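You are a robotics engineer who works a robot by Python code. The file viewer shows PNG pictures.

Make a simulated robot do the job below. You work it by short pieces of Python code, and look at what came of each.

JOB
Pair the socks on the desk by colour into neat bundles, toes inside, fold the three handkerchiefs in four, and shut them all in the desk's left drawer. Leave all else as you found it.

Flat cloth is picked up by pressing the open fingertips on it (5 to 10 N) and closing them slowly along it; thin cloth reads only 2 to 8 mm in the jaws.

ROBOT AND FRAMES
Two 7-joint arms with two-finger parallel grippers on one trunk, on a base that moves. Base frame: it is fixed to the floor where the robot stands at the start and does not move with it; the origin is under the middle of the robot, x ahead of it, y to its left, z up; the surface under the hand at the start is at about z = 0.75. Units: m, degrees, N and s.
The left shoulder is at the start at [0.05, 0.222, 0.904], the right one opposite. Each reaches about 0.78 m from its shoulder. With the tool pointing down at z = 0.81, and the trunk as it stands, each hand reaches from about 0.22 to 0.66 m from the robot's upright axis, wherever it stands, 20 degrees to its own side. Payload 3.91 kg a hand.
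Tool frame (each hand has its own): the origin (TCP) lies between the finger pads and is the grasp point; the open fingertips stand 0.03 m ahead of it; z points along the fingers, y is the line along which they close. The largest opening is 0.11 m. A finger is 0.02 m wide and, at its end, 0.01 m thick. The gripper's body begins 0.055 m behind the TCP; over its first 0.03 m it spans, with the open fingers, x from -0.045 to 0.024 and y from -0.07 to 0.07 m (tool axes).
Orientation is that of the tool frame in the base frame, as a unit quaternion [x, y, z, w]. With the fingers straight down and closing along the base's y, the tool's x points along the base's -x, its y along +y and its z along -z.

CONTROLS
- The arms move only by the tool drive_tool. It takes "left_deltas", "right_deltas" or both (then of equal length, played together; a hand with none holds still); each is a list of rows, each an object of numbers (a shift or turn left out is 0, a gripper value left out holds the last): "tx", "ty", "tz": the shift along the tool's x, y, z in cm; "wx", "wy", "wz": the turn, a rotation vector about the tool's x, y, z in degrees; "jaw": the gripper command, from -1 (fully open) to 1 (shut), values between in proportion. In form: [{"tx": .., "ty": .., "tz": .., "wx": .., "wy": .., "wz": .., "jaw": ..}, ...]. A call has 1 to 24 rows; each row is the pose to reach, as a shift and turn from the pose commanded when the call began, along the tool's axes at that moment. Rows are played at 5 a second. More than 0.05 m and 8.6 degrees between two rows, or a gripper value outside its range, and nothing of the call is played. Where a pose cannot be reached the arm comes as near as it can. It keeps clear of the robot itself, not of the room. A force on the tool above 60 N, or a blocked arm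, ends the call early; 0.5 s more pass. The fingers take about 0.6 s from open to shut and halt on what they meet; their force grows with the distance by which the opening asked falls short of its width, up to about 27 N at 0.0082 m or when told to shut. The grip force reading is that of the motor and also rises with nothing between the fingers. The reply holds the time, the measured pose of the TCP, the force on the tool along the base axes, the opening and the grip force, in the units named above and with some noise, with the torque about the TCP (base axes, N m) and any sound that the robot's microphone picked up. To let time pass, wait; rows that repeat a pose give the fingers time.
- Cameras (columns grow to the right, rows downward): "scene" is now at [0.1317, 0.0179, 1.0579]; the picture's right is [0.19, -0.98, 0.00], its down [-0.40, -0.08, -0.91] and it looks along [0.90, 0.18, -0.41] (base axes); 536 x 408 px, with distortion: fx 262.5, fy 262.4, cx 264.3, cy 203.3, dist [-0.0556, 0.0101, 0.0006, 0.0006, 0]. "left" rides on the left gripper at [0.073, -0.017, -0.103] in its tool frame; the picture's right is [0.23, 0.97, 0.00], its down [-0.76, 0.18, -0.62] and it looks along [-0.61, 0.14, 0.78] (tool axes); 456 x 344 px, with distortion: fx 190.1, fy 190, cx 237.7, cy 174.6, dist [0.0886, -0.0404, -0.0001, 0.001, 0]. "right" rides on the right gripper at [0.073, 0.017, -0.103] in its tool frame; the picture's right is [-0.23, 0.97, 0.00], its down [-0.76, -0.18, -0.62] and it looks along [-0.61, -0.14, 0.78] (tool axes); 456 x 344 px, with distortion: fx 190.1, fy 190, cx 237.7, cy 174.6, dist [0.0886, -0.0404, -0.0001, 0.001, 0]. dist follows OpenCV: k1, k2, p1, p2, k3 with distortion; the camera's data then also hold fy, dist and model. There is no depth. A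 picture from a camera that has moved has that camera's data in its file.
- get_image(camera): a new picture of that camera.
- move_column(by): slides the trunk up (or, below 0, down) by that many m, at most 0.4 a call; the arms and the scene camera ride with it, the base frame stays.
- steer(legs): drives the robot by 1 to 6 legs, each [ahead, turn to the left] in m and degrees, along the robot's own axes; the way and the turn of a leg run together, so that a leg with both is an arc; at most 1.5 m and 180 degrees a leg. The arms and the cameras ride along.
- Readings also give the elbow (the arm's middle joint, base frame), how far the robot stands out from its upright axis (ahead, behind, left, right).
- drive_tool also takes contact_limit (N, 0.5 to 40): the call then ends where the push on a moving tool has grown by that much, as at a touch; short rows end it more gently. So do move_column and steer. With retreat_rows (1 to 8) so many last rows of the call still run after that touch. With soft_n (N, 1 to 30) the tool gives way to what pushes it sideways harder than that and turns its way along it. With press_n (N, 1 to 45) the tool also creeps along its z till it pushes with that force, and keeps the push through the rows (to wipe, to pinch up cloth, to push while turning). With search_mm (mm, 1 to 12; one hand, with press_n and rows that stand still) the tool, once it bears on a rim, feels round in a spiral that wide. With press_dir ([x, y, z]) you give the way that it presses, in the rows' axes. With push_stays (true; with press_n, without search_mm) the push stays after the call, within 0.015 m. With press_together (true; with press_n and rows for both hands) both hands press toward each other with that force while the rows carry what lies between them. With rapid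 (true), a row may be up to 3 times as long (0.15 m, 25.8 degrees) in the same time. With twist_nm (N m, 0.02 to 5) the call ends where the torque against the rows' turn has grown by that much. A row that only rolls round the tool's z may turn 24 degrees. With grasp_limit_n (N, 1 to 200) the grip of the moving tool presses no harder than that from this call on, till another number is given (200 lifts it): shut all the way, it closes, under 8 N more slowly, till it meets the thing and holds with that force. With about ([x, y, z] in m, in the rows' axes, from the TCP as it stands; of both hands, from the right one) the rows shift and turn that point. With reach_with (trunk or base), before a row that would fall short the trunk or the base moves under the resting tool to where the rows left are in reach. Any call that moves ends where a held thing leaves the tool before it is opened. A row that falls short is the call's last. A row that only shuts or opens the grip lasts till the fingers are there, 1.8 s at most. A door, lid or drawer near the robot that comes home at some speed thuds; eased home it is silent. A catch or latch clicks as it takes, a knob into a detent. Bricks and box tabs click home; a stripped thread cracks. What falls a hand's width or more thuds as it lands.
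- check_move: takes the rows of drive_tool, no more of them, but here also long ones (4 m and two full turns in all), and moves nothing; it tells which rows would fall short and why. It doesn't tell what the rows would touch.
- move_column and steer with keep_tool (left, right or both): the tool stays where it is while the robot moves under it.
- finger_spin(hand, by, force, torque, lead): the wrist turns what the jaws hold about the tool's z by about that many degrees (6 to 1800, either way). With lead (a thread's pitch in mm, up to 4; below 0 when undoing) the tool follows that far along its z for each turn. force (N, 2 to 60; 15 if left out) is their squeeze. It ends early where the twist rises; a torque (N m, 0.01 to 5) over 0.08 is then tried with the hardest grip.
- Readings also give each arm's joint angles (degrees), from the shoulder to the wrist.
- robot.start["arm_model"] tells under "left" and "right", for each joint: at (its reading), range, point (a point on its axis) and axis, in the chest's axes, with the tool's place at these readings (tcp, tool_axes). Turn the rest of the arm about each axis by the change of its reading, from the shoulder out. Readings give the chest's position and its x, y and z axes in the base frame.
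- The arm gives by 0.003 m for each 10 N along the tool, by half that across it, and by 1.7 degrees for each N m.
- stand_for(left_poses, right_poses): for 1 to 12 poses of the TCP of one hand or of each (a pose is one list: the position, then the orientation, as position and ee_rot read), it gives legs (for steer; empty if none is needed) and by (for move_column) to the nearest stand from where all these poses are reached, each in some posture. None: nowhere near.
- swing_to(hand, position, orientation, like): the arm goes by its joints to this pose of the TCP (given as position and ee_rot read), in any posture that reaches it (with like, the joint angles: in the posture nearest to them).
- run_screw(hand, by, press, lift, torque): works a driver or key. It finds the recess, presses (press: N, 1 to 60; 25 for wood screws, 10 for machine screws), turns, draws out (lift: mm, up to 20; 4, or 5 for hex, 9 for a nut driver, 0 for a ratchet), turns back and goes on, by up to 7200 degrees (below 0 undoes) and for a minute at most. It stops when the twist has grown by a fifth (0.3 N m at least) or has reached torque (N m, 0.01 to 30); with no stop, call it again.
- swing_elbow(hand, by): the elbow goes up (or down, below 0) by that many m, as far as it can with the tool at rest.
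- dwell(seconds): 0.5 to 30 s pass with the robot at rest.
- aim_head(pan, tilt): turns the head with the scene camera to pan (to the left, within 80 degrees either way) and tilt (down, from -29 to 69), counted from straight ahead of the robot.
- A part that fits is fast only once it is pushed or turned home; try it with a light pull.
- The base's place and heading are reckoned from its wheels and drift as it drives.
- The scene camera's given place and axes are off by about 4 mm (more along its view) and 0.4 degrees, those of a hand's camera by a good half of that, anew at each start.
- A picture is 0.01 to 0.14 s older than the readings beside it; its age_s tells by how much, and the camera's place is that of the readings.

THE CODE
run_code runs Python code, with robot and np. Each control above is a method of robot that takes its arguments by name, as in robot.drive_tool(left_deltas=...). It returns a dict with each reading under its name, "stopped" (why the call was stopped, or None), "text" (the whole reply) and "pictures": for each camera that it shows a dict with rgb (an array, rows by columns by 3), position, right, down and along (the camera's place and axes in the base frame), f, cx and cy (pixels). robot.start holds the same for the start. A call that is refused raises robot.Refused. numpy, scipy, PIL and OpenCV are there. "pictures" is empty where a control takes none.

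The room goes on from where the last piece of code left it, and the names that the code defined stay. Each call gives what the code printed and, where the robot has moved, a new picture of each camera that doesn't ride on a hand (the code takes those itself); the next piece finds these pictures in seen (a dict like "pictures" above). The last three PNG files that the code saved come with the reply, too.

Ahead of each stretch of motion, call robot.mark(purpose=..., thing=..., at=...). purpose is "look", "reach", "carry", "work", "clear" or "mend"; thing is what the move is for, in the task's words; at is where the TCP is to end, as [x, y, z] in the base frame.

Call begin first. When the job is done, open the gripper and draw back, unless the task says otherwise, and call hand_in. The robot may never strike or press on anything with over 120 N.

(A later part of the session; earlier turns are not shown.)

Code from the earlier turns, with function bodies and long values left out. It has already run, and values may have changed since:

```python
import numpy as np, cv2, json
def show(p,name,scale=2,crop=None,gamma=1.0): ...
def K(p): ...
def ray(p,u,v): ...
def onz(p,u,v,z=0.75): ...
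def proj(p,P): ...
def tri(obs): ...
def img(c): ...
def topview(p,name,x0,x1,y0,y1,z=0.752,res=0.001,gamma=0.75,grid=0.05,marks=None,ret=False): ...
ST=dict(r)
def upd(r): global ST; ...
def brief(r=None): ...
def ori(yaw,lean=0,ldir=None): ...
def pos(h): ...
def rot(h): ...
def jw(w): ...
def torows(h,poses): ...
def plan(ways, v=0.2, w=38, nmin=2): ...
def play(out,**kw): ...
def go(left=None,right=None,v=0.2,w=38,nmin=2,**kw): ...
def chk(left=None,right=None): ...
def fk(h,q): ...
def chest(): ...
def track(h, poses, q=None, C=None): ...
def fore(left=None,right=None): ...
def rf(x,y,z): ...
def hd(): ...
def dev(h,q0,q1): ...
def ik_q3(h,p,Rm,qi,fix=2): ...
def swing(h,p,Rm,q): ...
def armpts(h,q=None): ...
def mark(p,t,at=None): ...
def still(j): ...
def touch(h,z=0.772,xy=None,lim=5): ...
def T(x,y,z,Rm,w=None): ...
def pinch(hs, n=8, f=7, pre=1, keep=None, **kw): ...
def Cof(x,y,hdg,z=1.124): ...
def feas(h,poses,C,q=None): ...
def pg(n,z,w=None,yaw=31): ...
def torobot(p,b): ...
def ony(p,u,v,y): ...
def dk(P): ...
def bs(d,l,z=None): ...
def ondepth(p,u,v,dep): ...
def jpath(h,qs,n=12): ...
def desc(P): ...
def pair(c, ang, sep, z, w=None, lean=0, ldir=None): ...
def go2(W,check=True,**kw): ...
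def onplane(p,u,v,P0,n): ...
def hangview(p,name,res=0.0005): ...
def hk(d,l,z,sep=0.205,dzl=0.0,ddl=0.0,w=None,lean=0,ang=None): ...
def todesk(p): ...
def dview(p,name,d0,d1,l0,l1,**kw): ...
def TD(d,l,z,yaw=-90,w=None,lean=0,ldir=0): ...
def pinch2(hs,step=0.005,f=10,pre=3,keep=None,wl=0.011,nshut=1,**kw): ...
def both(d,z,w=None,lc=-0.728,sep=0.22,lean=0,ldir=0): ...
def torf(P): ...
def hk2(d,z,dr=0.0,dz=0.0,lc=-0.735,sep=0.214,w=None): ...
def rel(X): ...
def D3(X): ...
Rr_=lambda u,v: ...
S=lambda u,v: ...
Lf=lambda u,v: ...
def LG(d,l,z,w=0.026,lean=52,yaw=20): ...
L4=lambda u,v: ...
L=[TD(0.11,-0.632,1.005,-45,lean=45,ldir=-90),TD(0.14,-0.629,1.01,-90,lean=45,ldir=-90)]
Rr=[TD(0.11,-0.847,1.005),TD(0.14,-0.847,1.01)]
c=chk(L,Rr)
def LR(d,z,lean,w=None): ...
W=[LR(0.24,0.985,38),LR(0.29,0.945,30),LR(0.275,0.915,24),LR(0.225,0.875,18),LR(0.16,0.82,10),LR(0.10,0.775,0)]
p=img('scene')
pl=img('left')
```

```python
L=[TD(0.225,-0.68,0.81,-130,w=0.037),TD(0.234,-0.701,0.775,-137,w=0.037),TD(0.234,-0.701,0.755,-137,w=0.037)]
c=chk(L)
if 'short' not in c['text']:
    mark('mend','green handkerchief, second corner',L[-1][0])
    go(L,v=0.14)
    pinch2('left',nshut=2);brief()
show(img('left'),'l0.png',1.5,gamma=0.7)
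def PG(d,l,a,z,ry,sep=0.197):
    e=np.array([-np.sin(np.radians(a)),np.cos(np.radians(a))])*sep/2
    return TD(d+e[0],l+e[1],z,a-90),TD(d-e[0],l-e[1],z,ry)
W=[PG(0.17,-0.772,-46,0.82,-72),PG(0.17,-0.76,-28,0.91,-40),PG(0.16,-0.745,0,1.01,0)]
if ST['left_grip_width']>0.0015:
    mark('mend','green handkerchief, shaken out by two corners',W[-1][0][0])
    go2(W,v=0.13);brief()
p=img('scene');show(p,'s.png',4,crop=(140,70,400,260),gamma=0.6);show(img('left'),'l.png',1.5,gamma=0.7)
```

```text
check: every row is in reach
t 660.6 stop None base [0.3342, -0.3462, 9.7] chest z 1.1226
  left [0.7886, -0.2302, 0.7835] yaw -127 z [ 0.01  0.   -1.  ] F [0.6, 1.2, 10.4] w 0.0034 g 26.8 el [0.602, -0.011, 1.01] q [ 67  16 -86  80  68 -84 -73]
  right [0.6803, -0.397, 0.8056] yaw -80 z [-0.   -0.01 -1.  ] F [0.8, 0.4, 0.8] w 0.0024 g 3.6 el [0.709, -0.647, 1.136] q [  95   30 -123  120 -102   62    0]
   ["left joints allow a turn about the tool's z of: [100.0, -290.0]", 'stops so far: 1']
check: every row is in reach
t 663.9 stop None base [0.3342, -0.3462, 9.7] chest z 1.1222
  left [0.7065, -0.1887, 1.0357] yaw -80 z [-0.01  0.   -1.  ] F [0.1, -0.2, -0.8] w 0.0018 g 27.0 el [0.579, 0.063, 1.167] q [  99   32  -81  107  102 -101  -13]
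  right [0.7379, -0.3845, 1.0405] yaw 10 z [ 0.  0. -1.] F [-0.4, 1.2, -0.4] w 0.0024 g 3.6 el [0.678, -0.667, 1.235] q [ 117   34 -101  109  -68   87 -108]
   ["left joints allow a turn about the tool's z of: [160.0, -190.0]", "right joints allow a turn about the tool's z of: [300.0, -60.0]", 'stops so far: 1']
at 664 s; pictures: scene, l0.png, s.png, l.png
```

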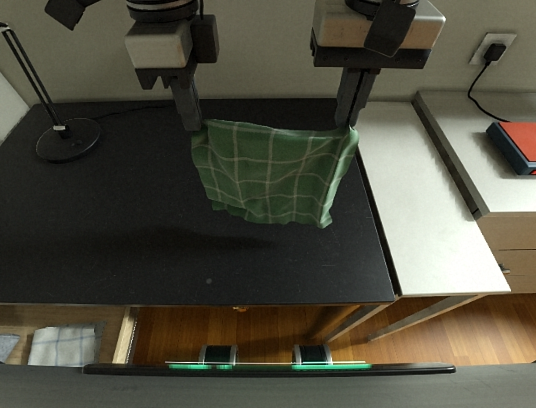

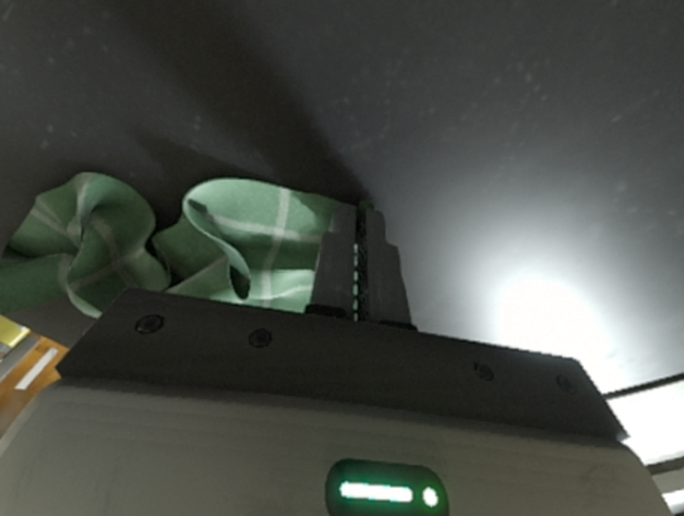

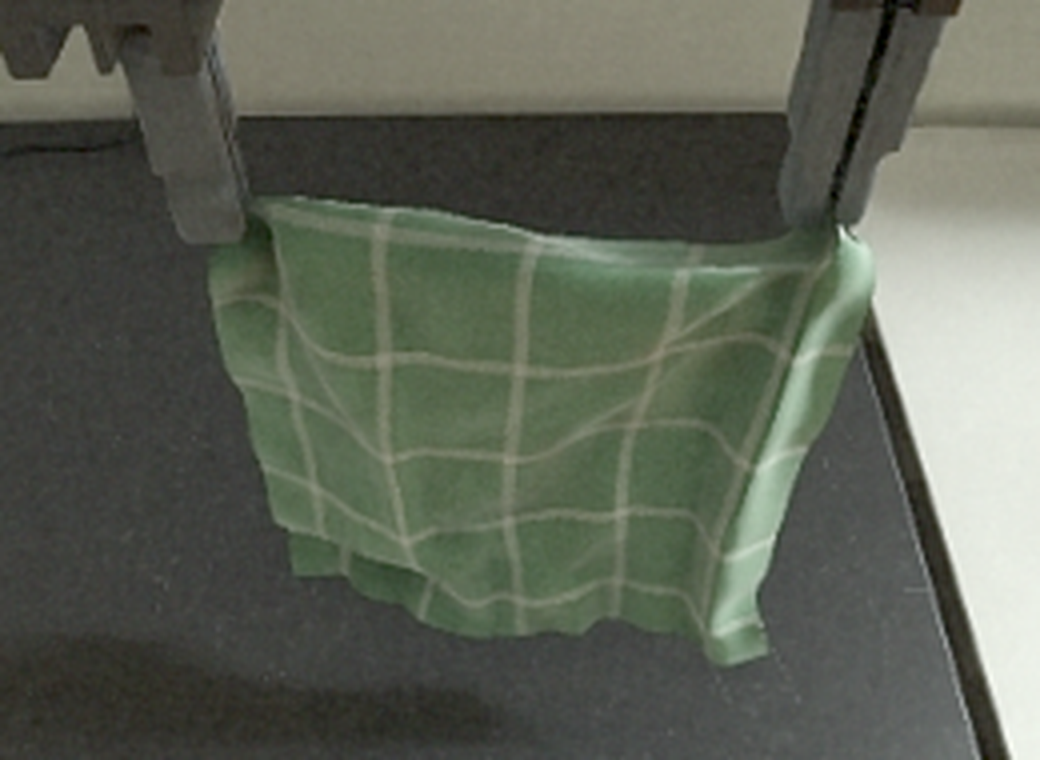

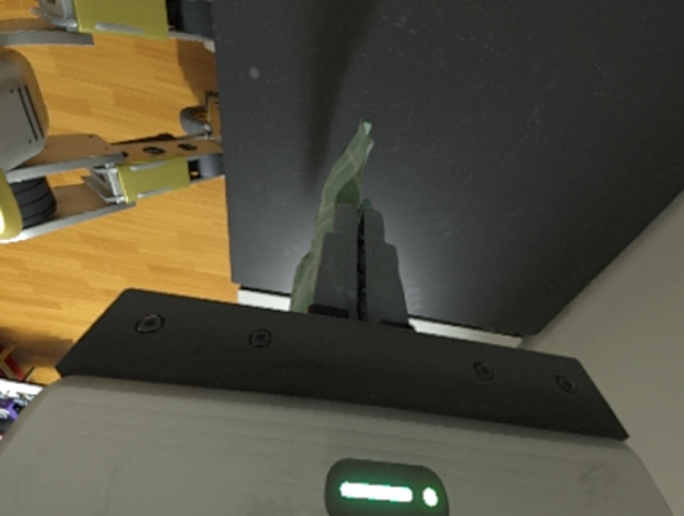

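```python
def PA(d,z,dz=0.02,dr=0.0,w=None): return TD(d,-0.6465,z,-90,w=w),TD(d+dr,-0.8435,z+dz,0,w=w)
W=[PA(0.10,1.0,0.008),PA(0.07,0.982),PA(0.082,0.962),PA(0.12,0.942),PA(0.168,0.902),PA(0.222,0.847,0.015,0.006),PA(0.27,0.793,0.008,0.014),PA(0.305,0.759,0,0.02)]
mark('mend','green handkerchief, laid flat on the desk',W[-1][0][0])
go2(W,v=0.13)
go2([PA(0.307,0.759,0,0.018,w=0.03)],check=False,nmin=3)
W=[(TD(0.322,-0.6465,0.759,-90,w=0.03),TD(0.325,-0.868,0.758,0,w=0.03)),(TD(0.322,-0.642,0.795,-90,w=0.034),TD(0.322,-0.872,0.795,-8,w=0.034)),(TD(0.20,-0.615,0.82,-90,w=0.037),TD(0.20,-0.885,0.82,-90,w=0.037))]
go2(W,v=0.13);brief()
p=img('scene');pl=img('left');pr=img('right');dview(p,'d.png',0.02,0.4,-0.92,-0.55,gamma=0.6)
dview(pl,'dl.png',0.02,0.4,-0.92,-0.55,gamma=0.6);dview(pr,'dr.png',0.02,0.4,-0.92,-0.55,gamma=0.6)
```

```text
check: every row is in reach
check: every row is in reach
t 672.6 stop None base [0.3342, -0.3462, 9.7] chest z 1.1227
  left [0.7387, -0.1512, 0.85] yaw -80 z [ 0.  0. -1.] F [0.6, -0.8, 1.3] w 0.0367 g 0.2 el [0.567, 0.078, 1.079] q [ 80  36 -93 102  80 -83 -23]
  right [0.7863, -0.4165, 0.8509] yaw -81 z [ 0.  0. -1.] F [2.0, -0.6, 1.1] w 0.0364 g 0.0 el [0.7, -0.666, 1.158] q [ 100   34 -119  103  -87   66  -24]
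   ["left joints allow a turn about the tool's z of: [150.0, -210.0]", "right joints allow a turn about the tool's z of: [200.0, -140.0]", 'stops so far: 1']
at 673 s; pictures: scene, d.png, dl.png, dr.png
```

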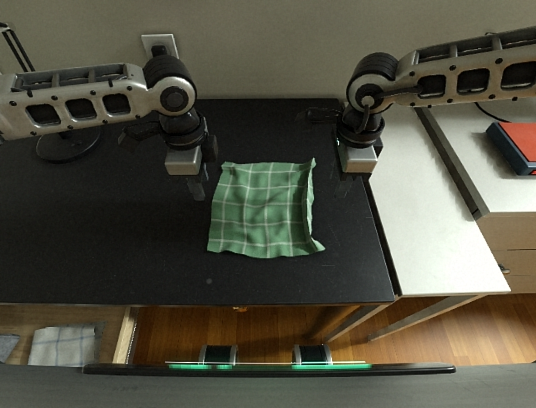

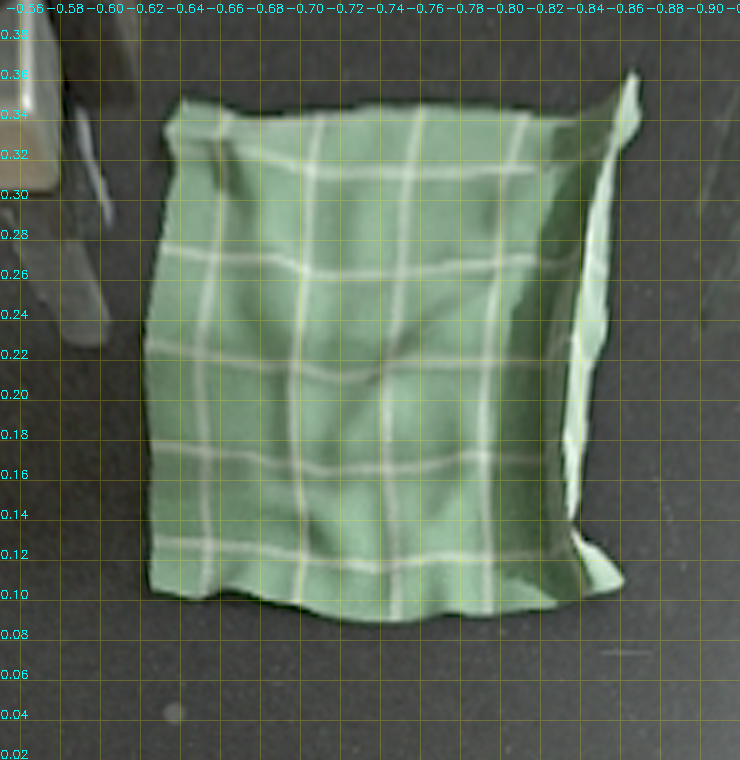

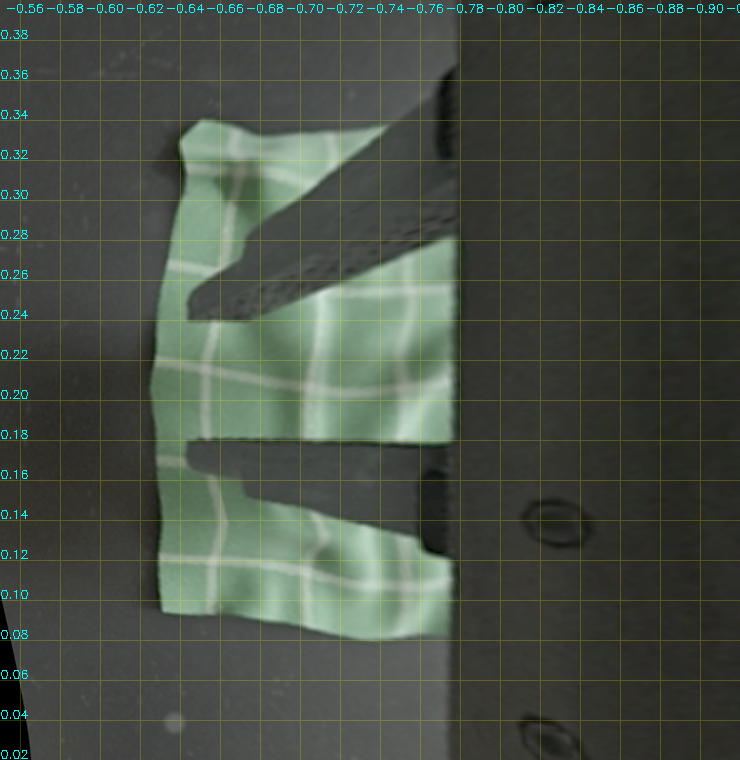

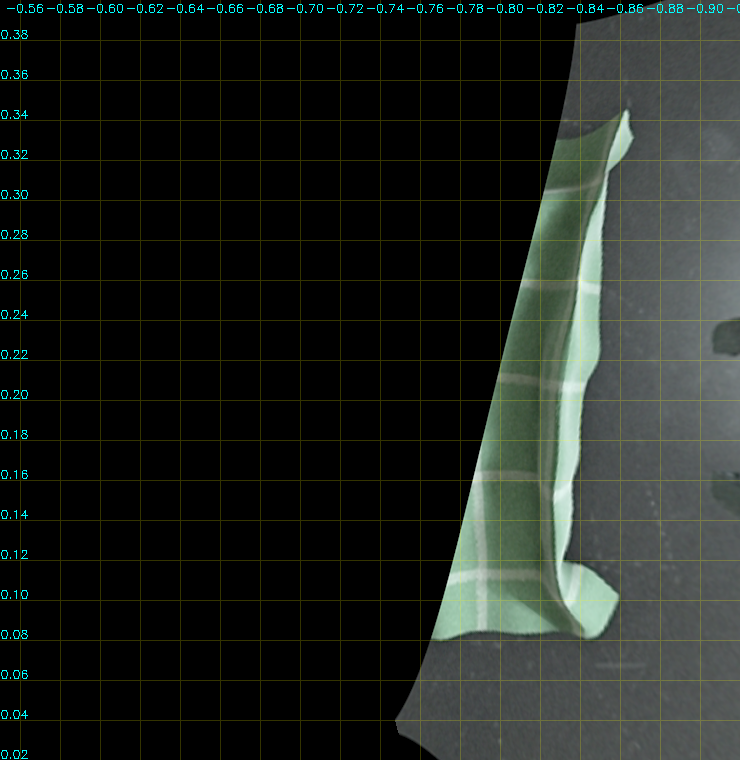

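```python
W=[(TD(0.217,-0.635,0.79,-96,w=0.037),TD(0.208,-0.828,0.79,-94,w=0.037)),(TD(0.217,-0.639,0.768,-97,w=0.037),TD(0.208,-0.833,0.769,-94,w=0.037)),(TD(0.217,-0.639,0.754,-97,w=0.037),TD(0.207,-0.852,0.754,-94,w=0.037))]
mark('reach','green handkerchief, both ends of its middle line',W[-1][0][0])
go2(W,v=0.08);brief()
pl=img('left');pr=img('right');dview(pl,'dl.png',0.1,0.34,-0.92,-0.58,gamma=0.6);dview(pr,'dr.png',0.1,0.34,-0.92,-0.58,gamma=0.6);show(pr,'r.png',2,gamma=0.7)
```

```text
check: every row is in reach
t 674.6 stop None base [0.3342, -0.3462, 9.7] chest z 1.1209
  left [0.7607, -0.1713, 0.7836] yaw -87 z [-0. -0. -1.] F [-0.3, -0.5, 1.7] w 0.0367 g 0.0 el [0.586, 0.045, 1.048] q [ 75  28 -97  90  76 -76 -32]
  right [0.7861, -0.383, 0.7841] yaw -84 z [-0. -0. -1.] F [-0.6, 0.8, 2.0] w 0.0364 g 0.1 el [0.715, -0.623, 1.116] q [  91   26 -120   94  -91   61  -18]
   ["left joints allow a turn about the tool's z of: [140.0, -210.0]", "right joints allow a turn about the tool's z of: [190.0, -150.0]", 'stops so far: 1']
at 675 s; pictures: scene, dl.png, dr.png, r.png
```

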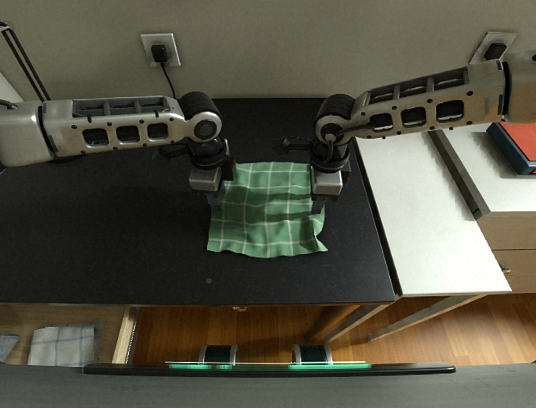

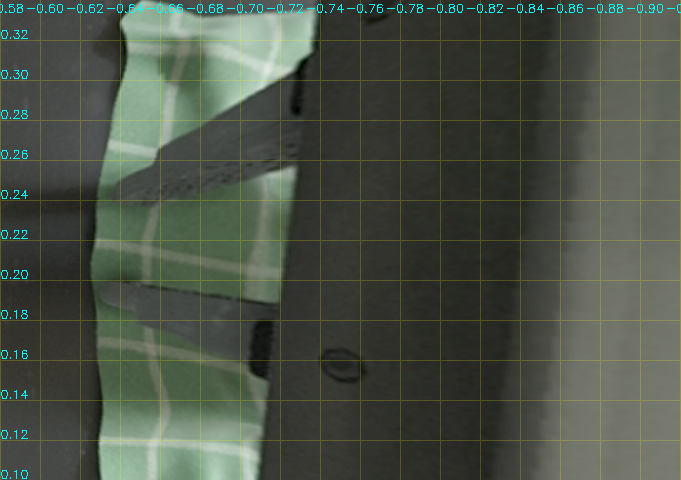

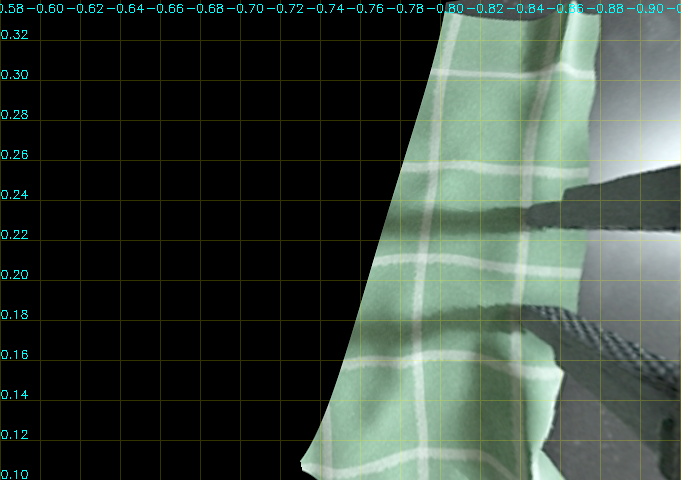

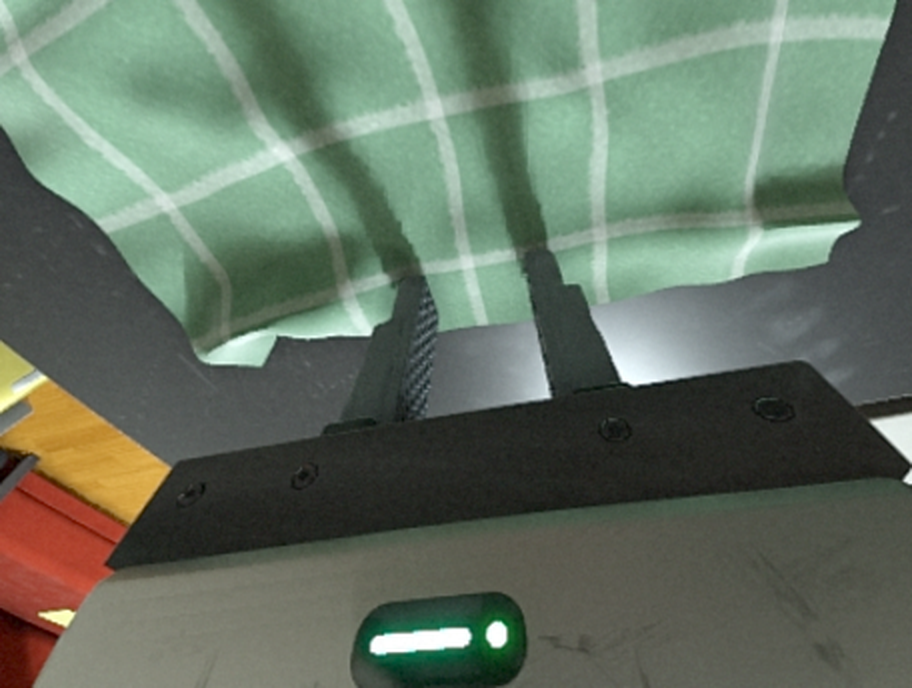

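```python
kw=dict(lc=-0.74,sep=0.222)
W=[(TD(0.205,-0.633,0.82,-94),TD(0.2,-0.853,0.82,-92)),both(0.17,0.895,**kw)]
mark('work','fold the green handkerchief in half',W[-1][0][0])
pinch2(['left','right'],nshut=2);brief()
show(img('left'),'l.png',1.5,gamma=0.7)
if min(ST['left_grip_width'],ST['right_grip_width'])>0.0015:
    go2(W,v=0.12);brief()
p=img('scene');hangview(p,'h.png');show(img('right'),'r.png',1.5,gamma=0.7)
```

```text
t 682.6 stop None base [0.3342, -0.3462, 9.7] chest z 1.1209
  left [0.7613, -0.1717, 0.7814] yaw -87 z [ 0. -0. -1.] F [0.5, -0.8, 7.6] w 0.0024 g 4.0 el [0.585, 0.045, 1.046] q [ 74  28 -97  90  76 -76 -32]
  right [0.7861, -0.3825, 0.7803] yaw -84 z [-0.  0. -1.] F [-1.3, 0.5, 11.8] w 0.0022 g 4.2 el [0.715, -0.623, 1.112] q [  90   26 -120   94  -92   60  -18]
   ["left joints allow a turn about the tool's z of: [140.0, -210.0]", "right joints allow a turn about the tool's z of: [190.0, -150.0]", 'stops so far: 1']
check: every row is in reach
t 684.7 stop None base [0.3342, -0.3462, 9.7] chest z 1.1221
  left [0.7114, -0.1694, 0.9209] yaw -80 z [ 0.  0. -1.] F [0.0, 0.4, -0.5] w 0.0022 g 4.0 el [0.568, 0.081, 1.11] q [ 87  37 -89 111  88 -90 -16]
  right [0.7505, -0.3888, 0.9211] yaw -80 z [ 0. -0. -1.] F [0.5, 1.2, -0.4] w 0.0022 g 3.9 el [0.696, -0.66, 1.192] q [ 107   33 -113  110  -81   73  -17]
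   ["left joints allow a turn about the tool's z of: [150.0, -190.0]", "right joints allow a turn about the tool's z of: [200.0, -150.0]", 'stops so far: 1']
at 685 s; pictures: scene, l.png, h.png, r.png
```

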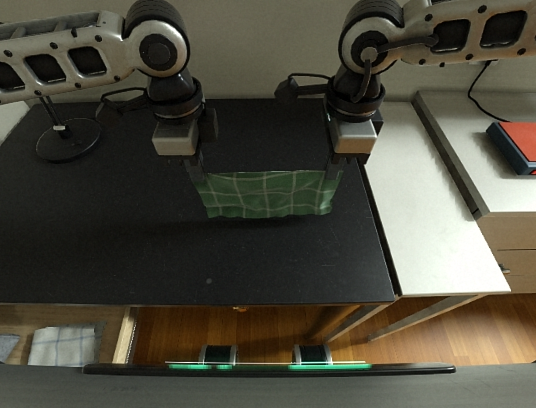

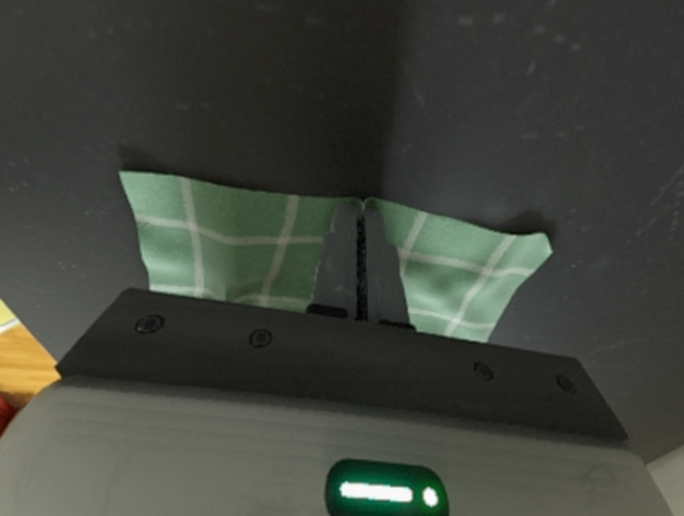

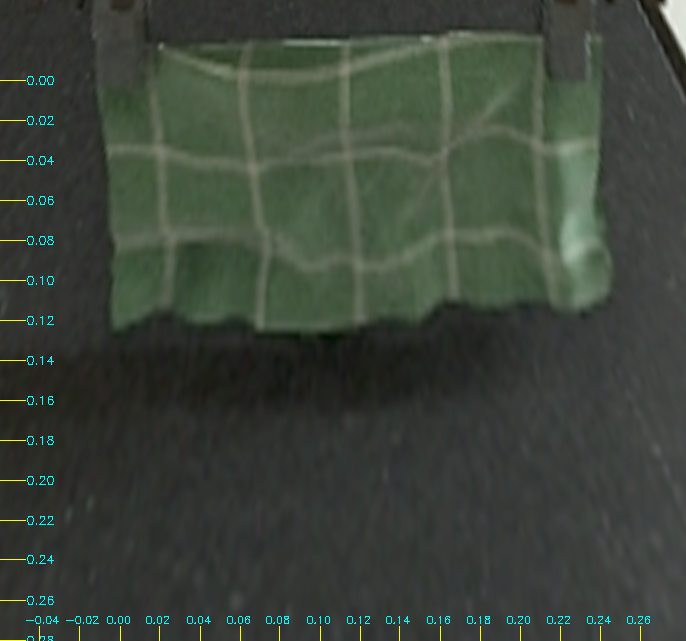

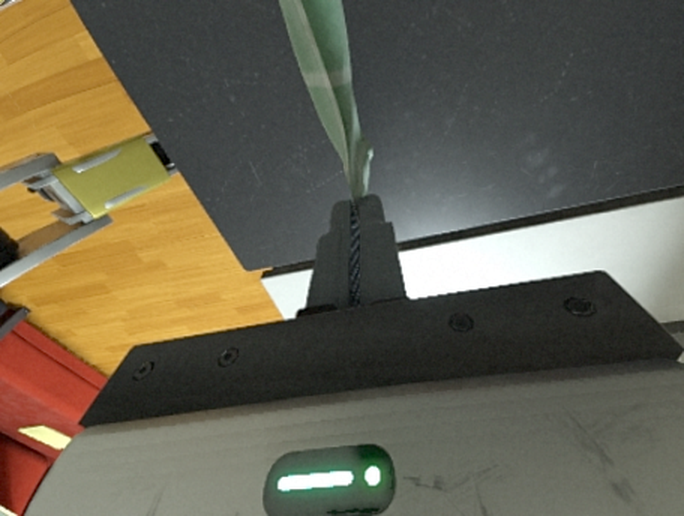

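```python
W=[both(0.125,0.888,**kw),both(0.112,0.876,**kw),both(0.125,0.864,**kw),both(0.153,0.847,**kw),both(0.185,0.818,**kw),both(0.218,0.785,**kw),both(0.25,0.758,**kw)]
mark('work','fold the green handkerchief in half',W[-1][0][0])
go2(W,v=0.1)
mark('clear','green handkerchief',TD(0.2,-0.6,0.845)[0])
go2([both(0.252,0.758,w=0.026,**kw)],check=False,nmin=3)
W=[both(0.286,0.758,w=0.026,**kw),(TD(0.289,-0.626,0.79,-88,w=0.03),TD(0.289,-0.855,0.79,-90,w=0.03)),(TD(0.2,-0.60,0.845,-55,w=0.043),TD(0.17,-0.95,0.86,-90,w=0.036))]
go2(W,v=0.15);brief()
p=img('scene');pl=img('left');dview(p,'d.png',0.08,0.32,-0.92,-0.56,gamma=0.6,res=0.0004);dview(pl,'dl.png',0.08,0.32,-0.92,-0.56,gamma=0.6,res=0.0004)
```

```text
check: every row is in reach
check: every row is in reach
t 691.6 stop None base [0.3342, -0.3462, 9.7] chest z 1.1214
  left [0.7372, -0.1359, 0.8749] yaw -45 z [-0.  0. -1.] F [0.6, 0.5, 1.0] w 0.043 g 0.1 el [0.558, 0.089, 1.089] q [ 82  39 -91 104  83 -86  10]
  right [0.7659, -0.4863, 0.8897] yaw -80 z [ 0.01  0.01 -1.  ] F [-1.3, 1.4, 2.3] w 0.0358 g 0.0 el [0.656, -0.74, 1.167] q [ 106   50 -118  114  -87   72  -29]
   ["left joints allow a turn about the tool's z of: [180.0, -160.0]", "right joints allow a turn about the tool's z of: [200.0, -140.0]", 'stops so far: 1']
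at 692 s; pictures: scene, d.png, dl.png
```

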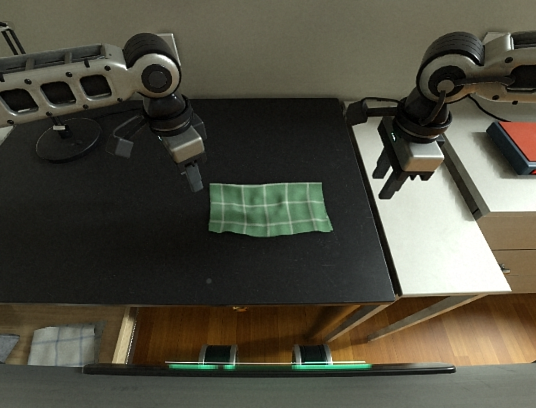

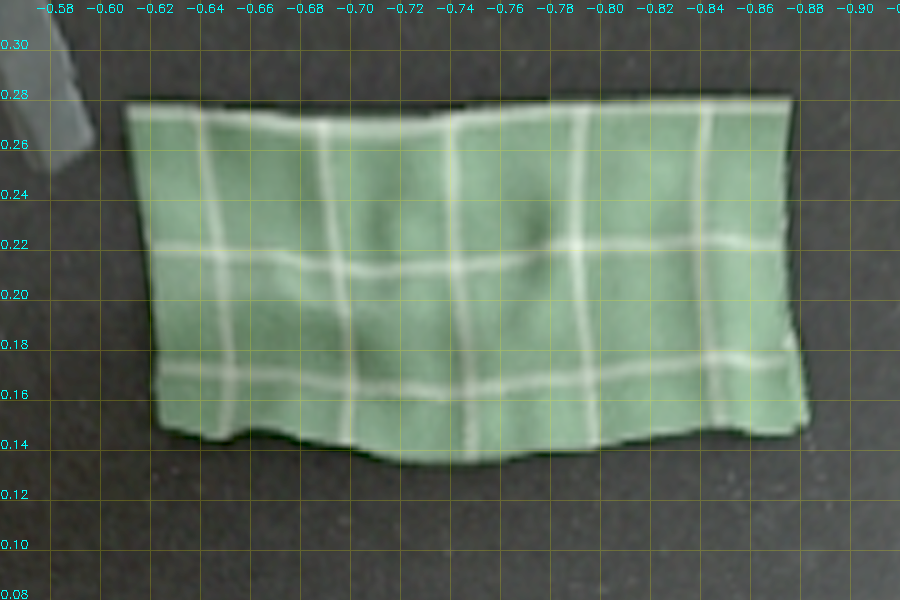

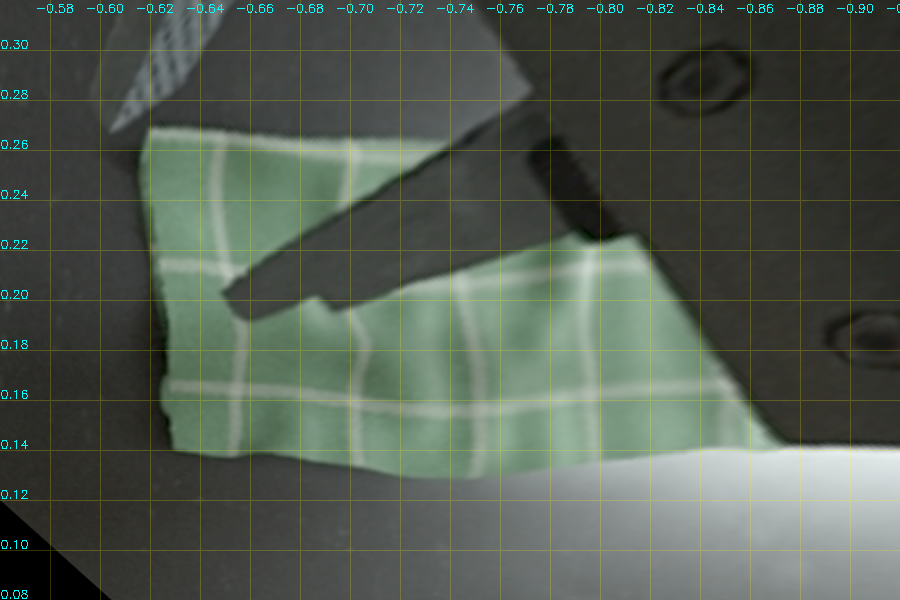

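```python
tgt=TD(0.206,-0.744,0.756,2,w=0.044)
mark('reach','green handkerchief, middle of the folded strip',tgt[0])
go([TD(0.205,-0.72,0.812,-7,w=0.044),TD(0.206,-0.744,0.775,2,w=0.044),tgt])
mark('work','fold the green handkerchief in four',TD(0.2,-0.744,0.89,0)[0])
pinch2('left',step=0.004,nshut=2);brief()
show(img('left'),'l0.png',1.5,gamma=0.7)
if ST['left_grip_width']>0.0025:
    go([TD(0.206,-0.744,0.777,2)],v=0.05);brief()
show(img('left'),'l.png',1.5,gamma=0.7); show(img('scene'),'s.png',4,crop=(170,130,370,280),gamma=0.6)
```

```text
t 703.2 stop None base [0.3342, -0.3462, 9.7] chest z 1.122
  left [0.7681, -0.2776, 0.7817] yaw 12 z [ 0.01  0.   -1.  ] F [-0.2, 1.7, 9.9] w 0.0032 g 4.6 el [0.618, -0.037, 1.024] q [ 71  11 -93  81  72 -80  74]
  right [0.7657, -0.4861, 0.8898] yaw -80 z [ 0.  0. -1.] F [-1.5, 1.3, 1.8] w 0.0358 g 0.0 el [0.657, -0.739, 1.168] q [ 106   50 -118  114  -87   72  -29]
   ["left joints allow a turn about the tool's z of: [240.0, -100.0]", 'stops so far: 1']
t 704.5 stop None base [0.3342, -0.3462, 9.7] chest z 1.122
  left [0.7666, -0.276, 0.8026] yaw 12 z [-0.  0. -1.] F [0.0, -0.1, 0.2] w 0.0019 g 27.0 el [0.619, -0.032, 1.033] q [ 73  12 -92  83  74 -83  75]
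  right [0.7662, -0.486, 0.8897] yaw -80 z [ 0.  0. -1.] F [-1.7, 1.5, 2.0] w 0.0358 g 0.0 el [0.657, -0.739, 1.168] q [ 106   50 -118  114  -87   72  -29]
   ["left joints allow a turn about the tool's z of: [240.0, -100.0]", 'stops so far: 1']
at 705 s; pictures: scene, l0.png, l.png, s.png
```

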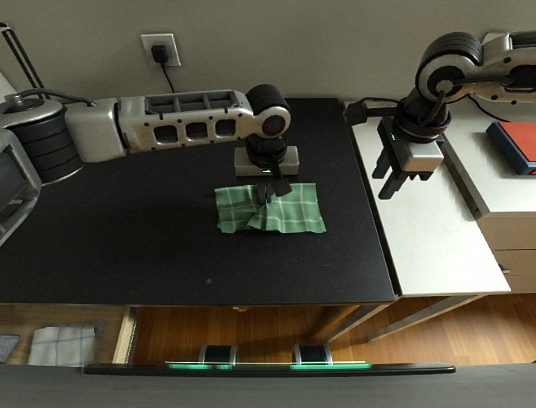

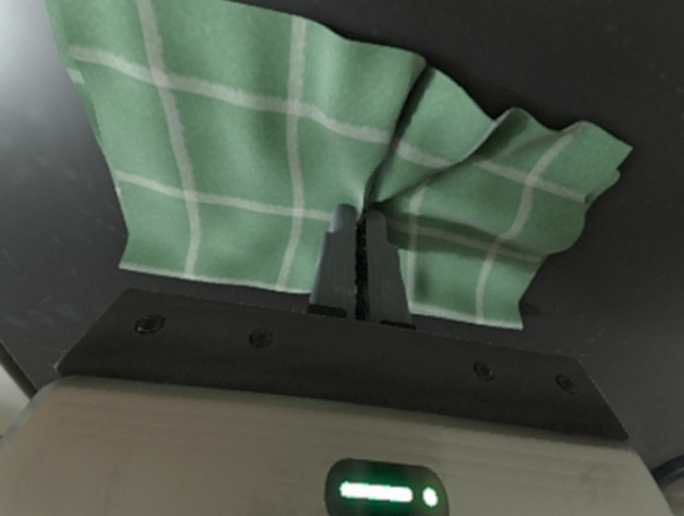

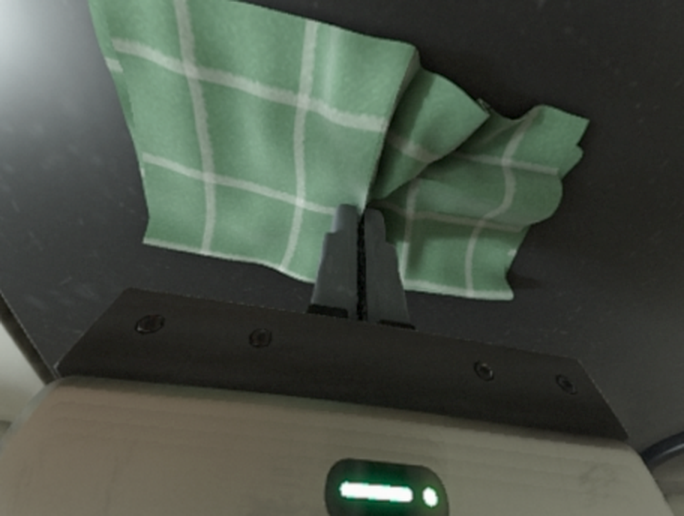

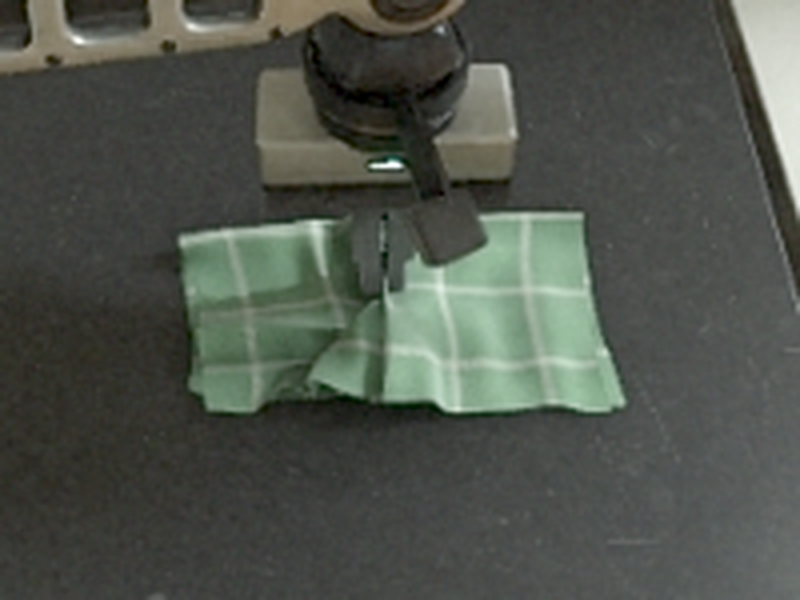

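```python
p=img('scene');pl=img('left')
show(p,'s.png',11,crop=(208,170,335,245),gamma=0.6);show(pl,'l.png',3.6,crop=(50,0,410,215),gamma=0.7);dview(pl,'dl.png',0.1,0.3,-0.9,-0.6,gamma=0.6,res=0.0003,z=0.756)
```

```text
at 705 s; pictures: s.png, l.png, dl.png
```

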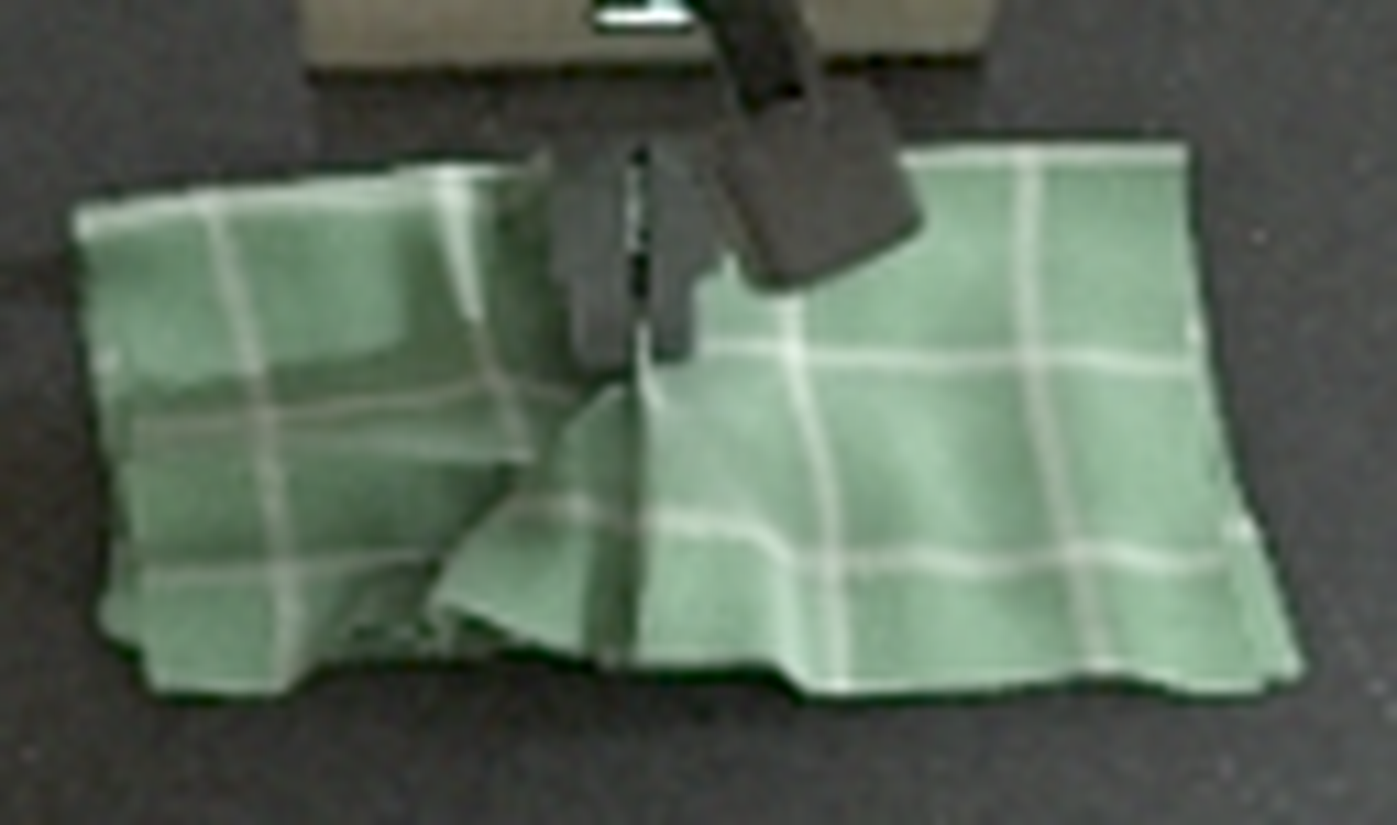

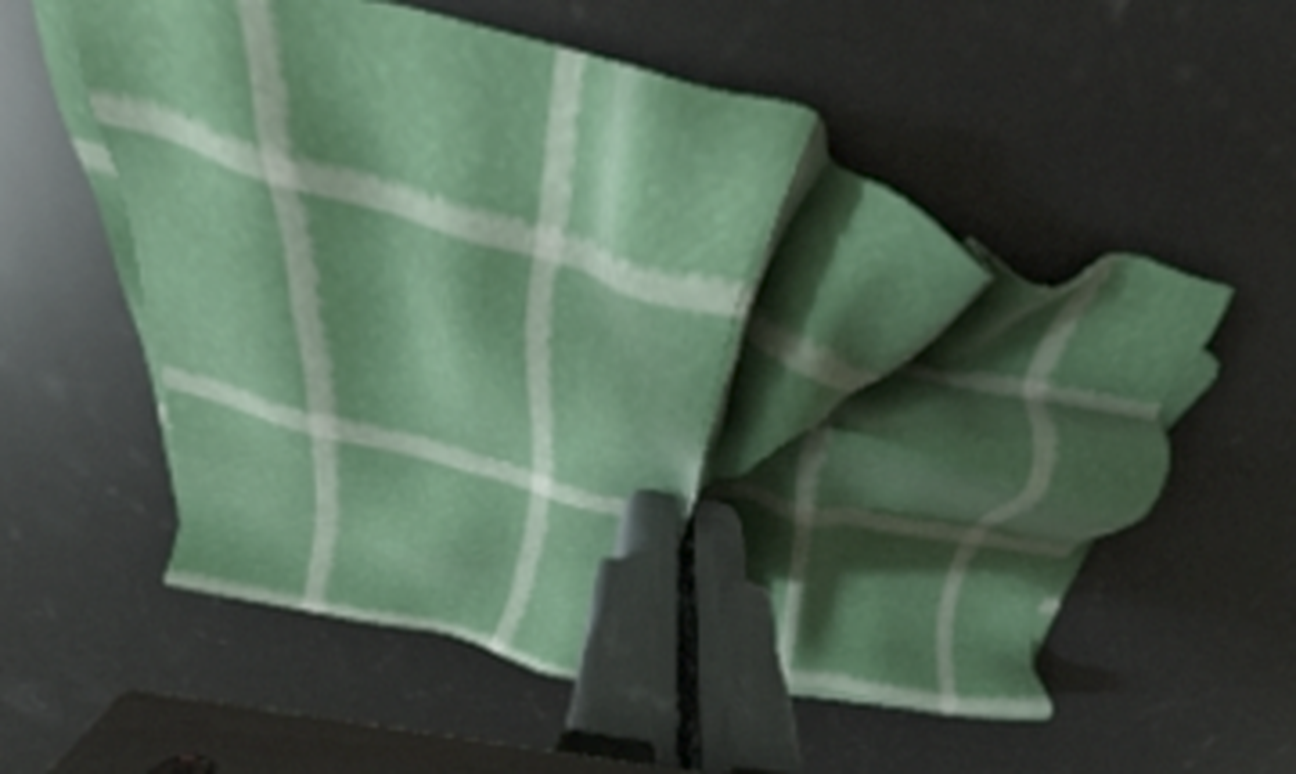

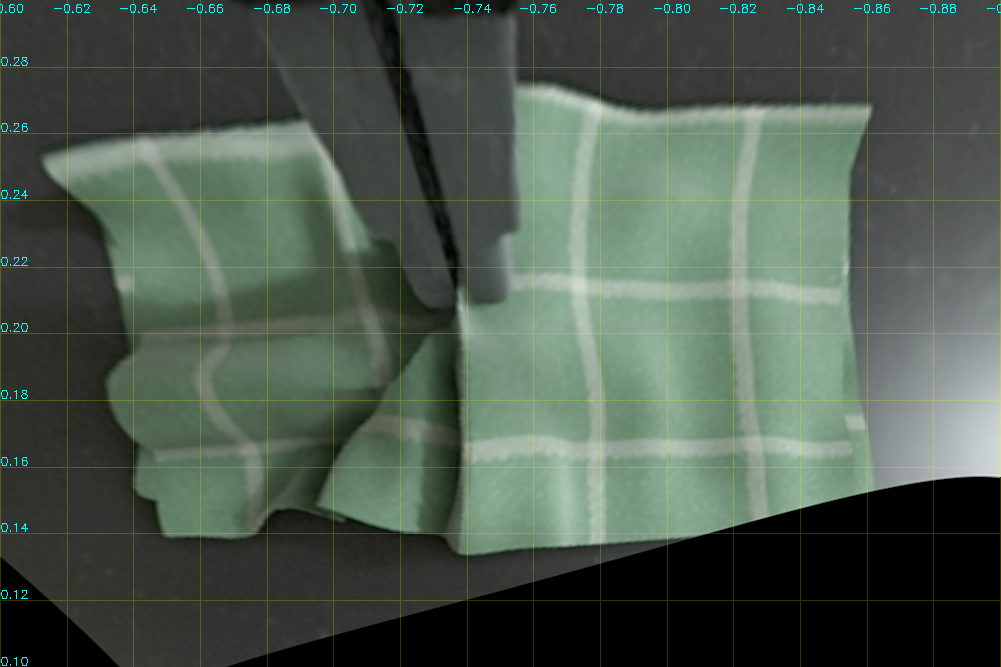

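```python
mark('mend','green handkerchief, deeper bite for both layers',TD(0.208,-0.744,0.752,2)[0])
go([TD(0.207,-0.744,0.759,2)],v=0.05)
go([TD(0.209,-0.744,0.759,2,w=0.023)],nmin=2)
go([TD(0.209,-0.744,0.755,2,w=0.023)],nmin=2)
pinch2('left',step=0.004,nshut=2);brief()
show(img('left'),'l0.png',1.5,gamma=0.7)
if ST['left_grip_width']>0.0025:
    go([TD(0.209,-0.744,0.777,2)],v=0.05);brief()
show(img('left'),'l.png',1.5,gamma=0.7); show(img('scene'),'s.png',8,crop=(208,160,335,245),gamma=0.6)
```

```text
t 714.2 stop None base [0.3342, -0.3462, 9.7] chest z 1.122
  left [0.7711, -0.2768, 0.7816] yaw 12 z [ 0.  0. -1.] F [-0.5, 3.1, 9.1] w 0.0029 g 6.7 el [0.617, -0.038, 1.022] q [ 70  11 -92  80  72 -81  73]
  right [0.7658, -0.486, 0.8897] yaw -80 z [ 0.  0. -1.] F [-1.8, 1.6, 2.1] w 0.0358 g 0.1 el [0.657, -0.739, 1.168] q [ 106   50 -118  114  -87   72  -29]
   ["left joints allow a turn about the tool's z of: [240.0, -140.0]", 'stops so far: 1']
t 715.4 stop None base [0.3342, -0.3462, 9.7] chest z 1.122
  left [0.7693, -0.2767, 0.8031] yaw 12 z [ 0. -0. -1.] F [-0.7, 0.7, -0.8] w 0.0027 g 6.8 el [0.619, -0.033, 1.031] q [ 72  12 -91  82  73 -84  74]
  right [0.7662, -0.486, 0.8897] yaw -80 z [ 0.  0. -1.] F [-1.9, 1.7, 2.1] w 0.0358 g 0.1 el [0.657, -0.739, 1.168] q [ 106   50 -118  114  -87   72  -29]
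   ["left joints allow a turn about the tool's z of: [240.0, -100.0]", 'stops so far: 1']
at 715 s; pictures: scene, l0.png, l.png, s.png
```

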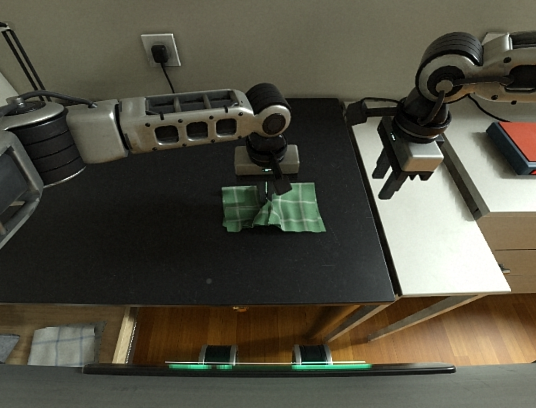

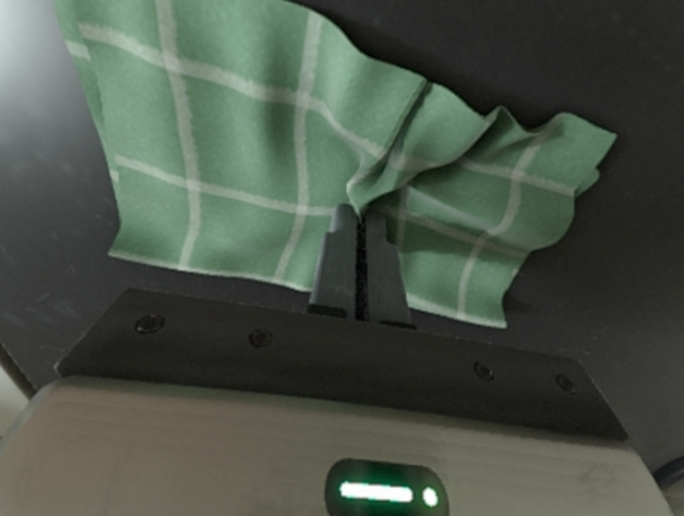

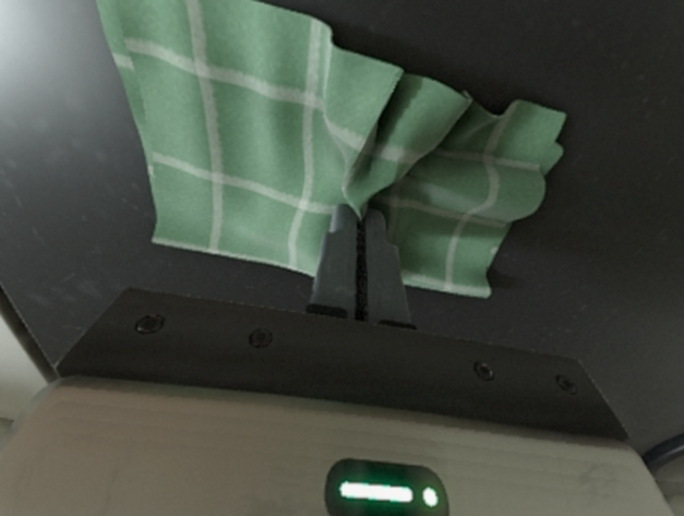

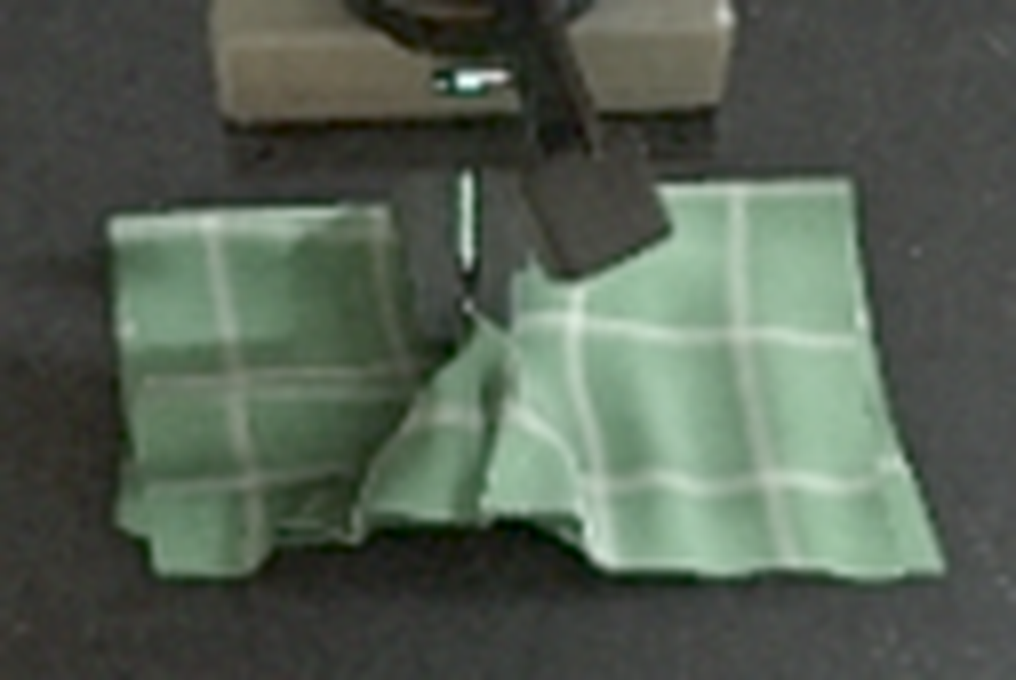

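```python
mark('work','fold the green handkerchief in four',TD(0.2,-0.744,0.89,0)[0])
go([TD(0.209,-0.744,0.805,2)],v=0.05);brief()
show(img('left'),'l.png',2,gamma=0.7); show(img('scene'),'s.png',8,crop=(208,150,335,245),gamma=0.6)
```

```text
t 716.9 stop None base [0.3342, -0.3462, 9.7] chest z 1.122
  left [0.7707, -0.2767, 0.8345] yaw 11 z [-0.01  0.01 -1.  ] F [-0.4, 0.9, 0.2] w 0.0027 g 6.8 el [0.623, -0.031, 1.045] q [ 75  12 -88  84  76 -87  74]
  right [0.7662, -0.4861, 0.8895] yaw -80 z [ 0.  0. -1.] F [-1.9, 1.7, 2.0] w 0.0358 g 0.0 el [0.657, -0.739, 1.168] q [ 106   50 -118  114  -87   72  -29]
   ["left joints allow a turn about the tool's z of: [240.0, -100.0]", 'stops so far: 1']
at 717 s; pictures: scene, l.png, s.png
```

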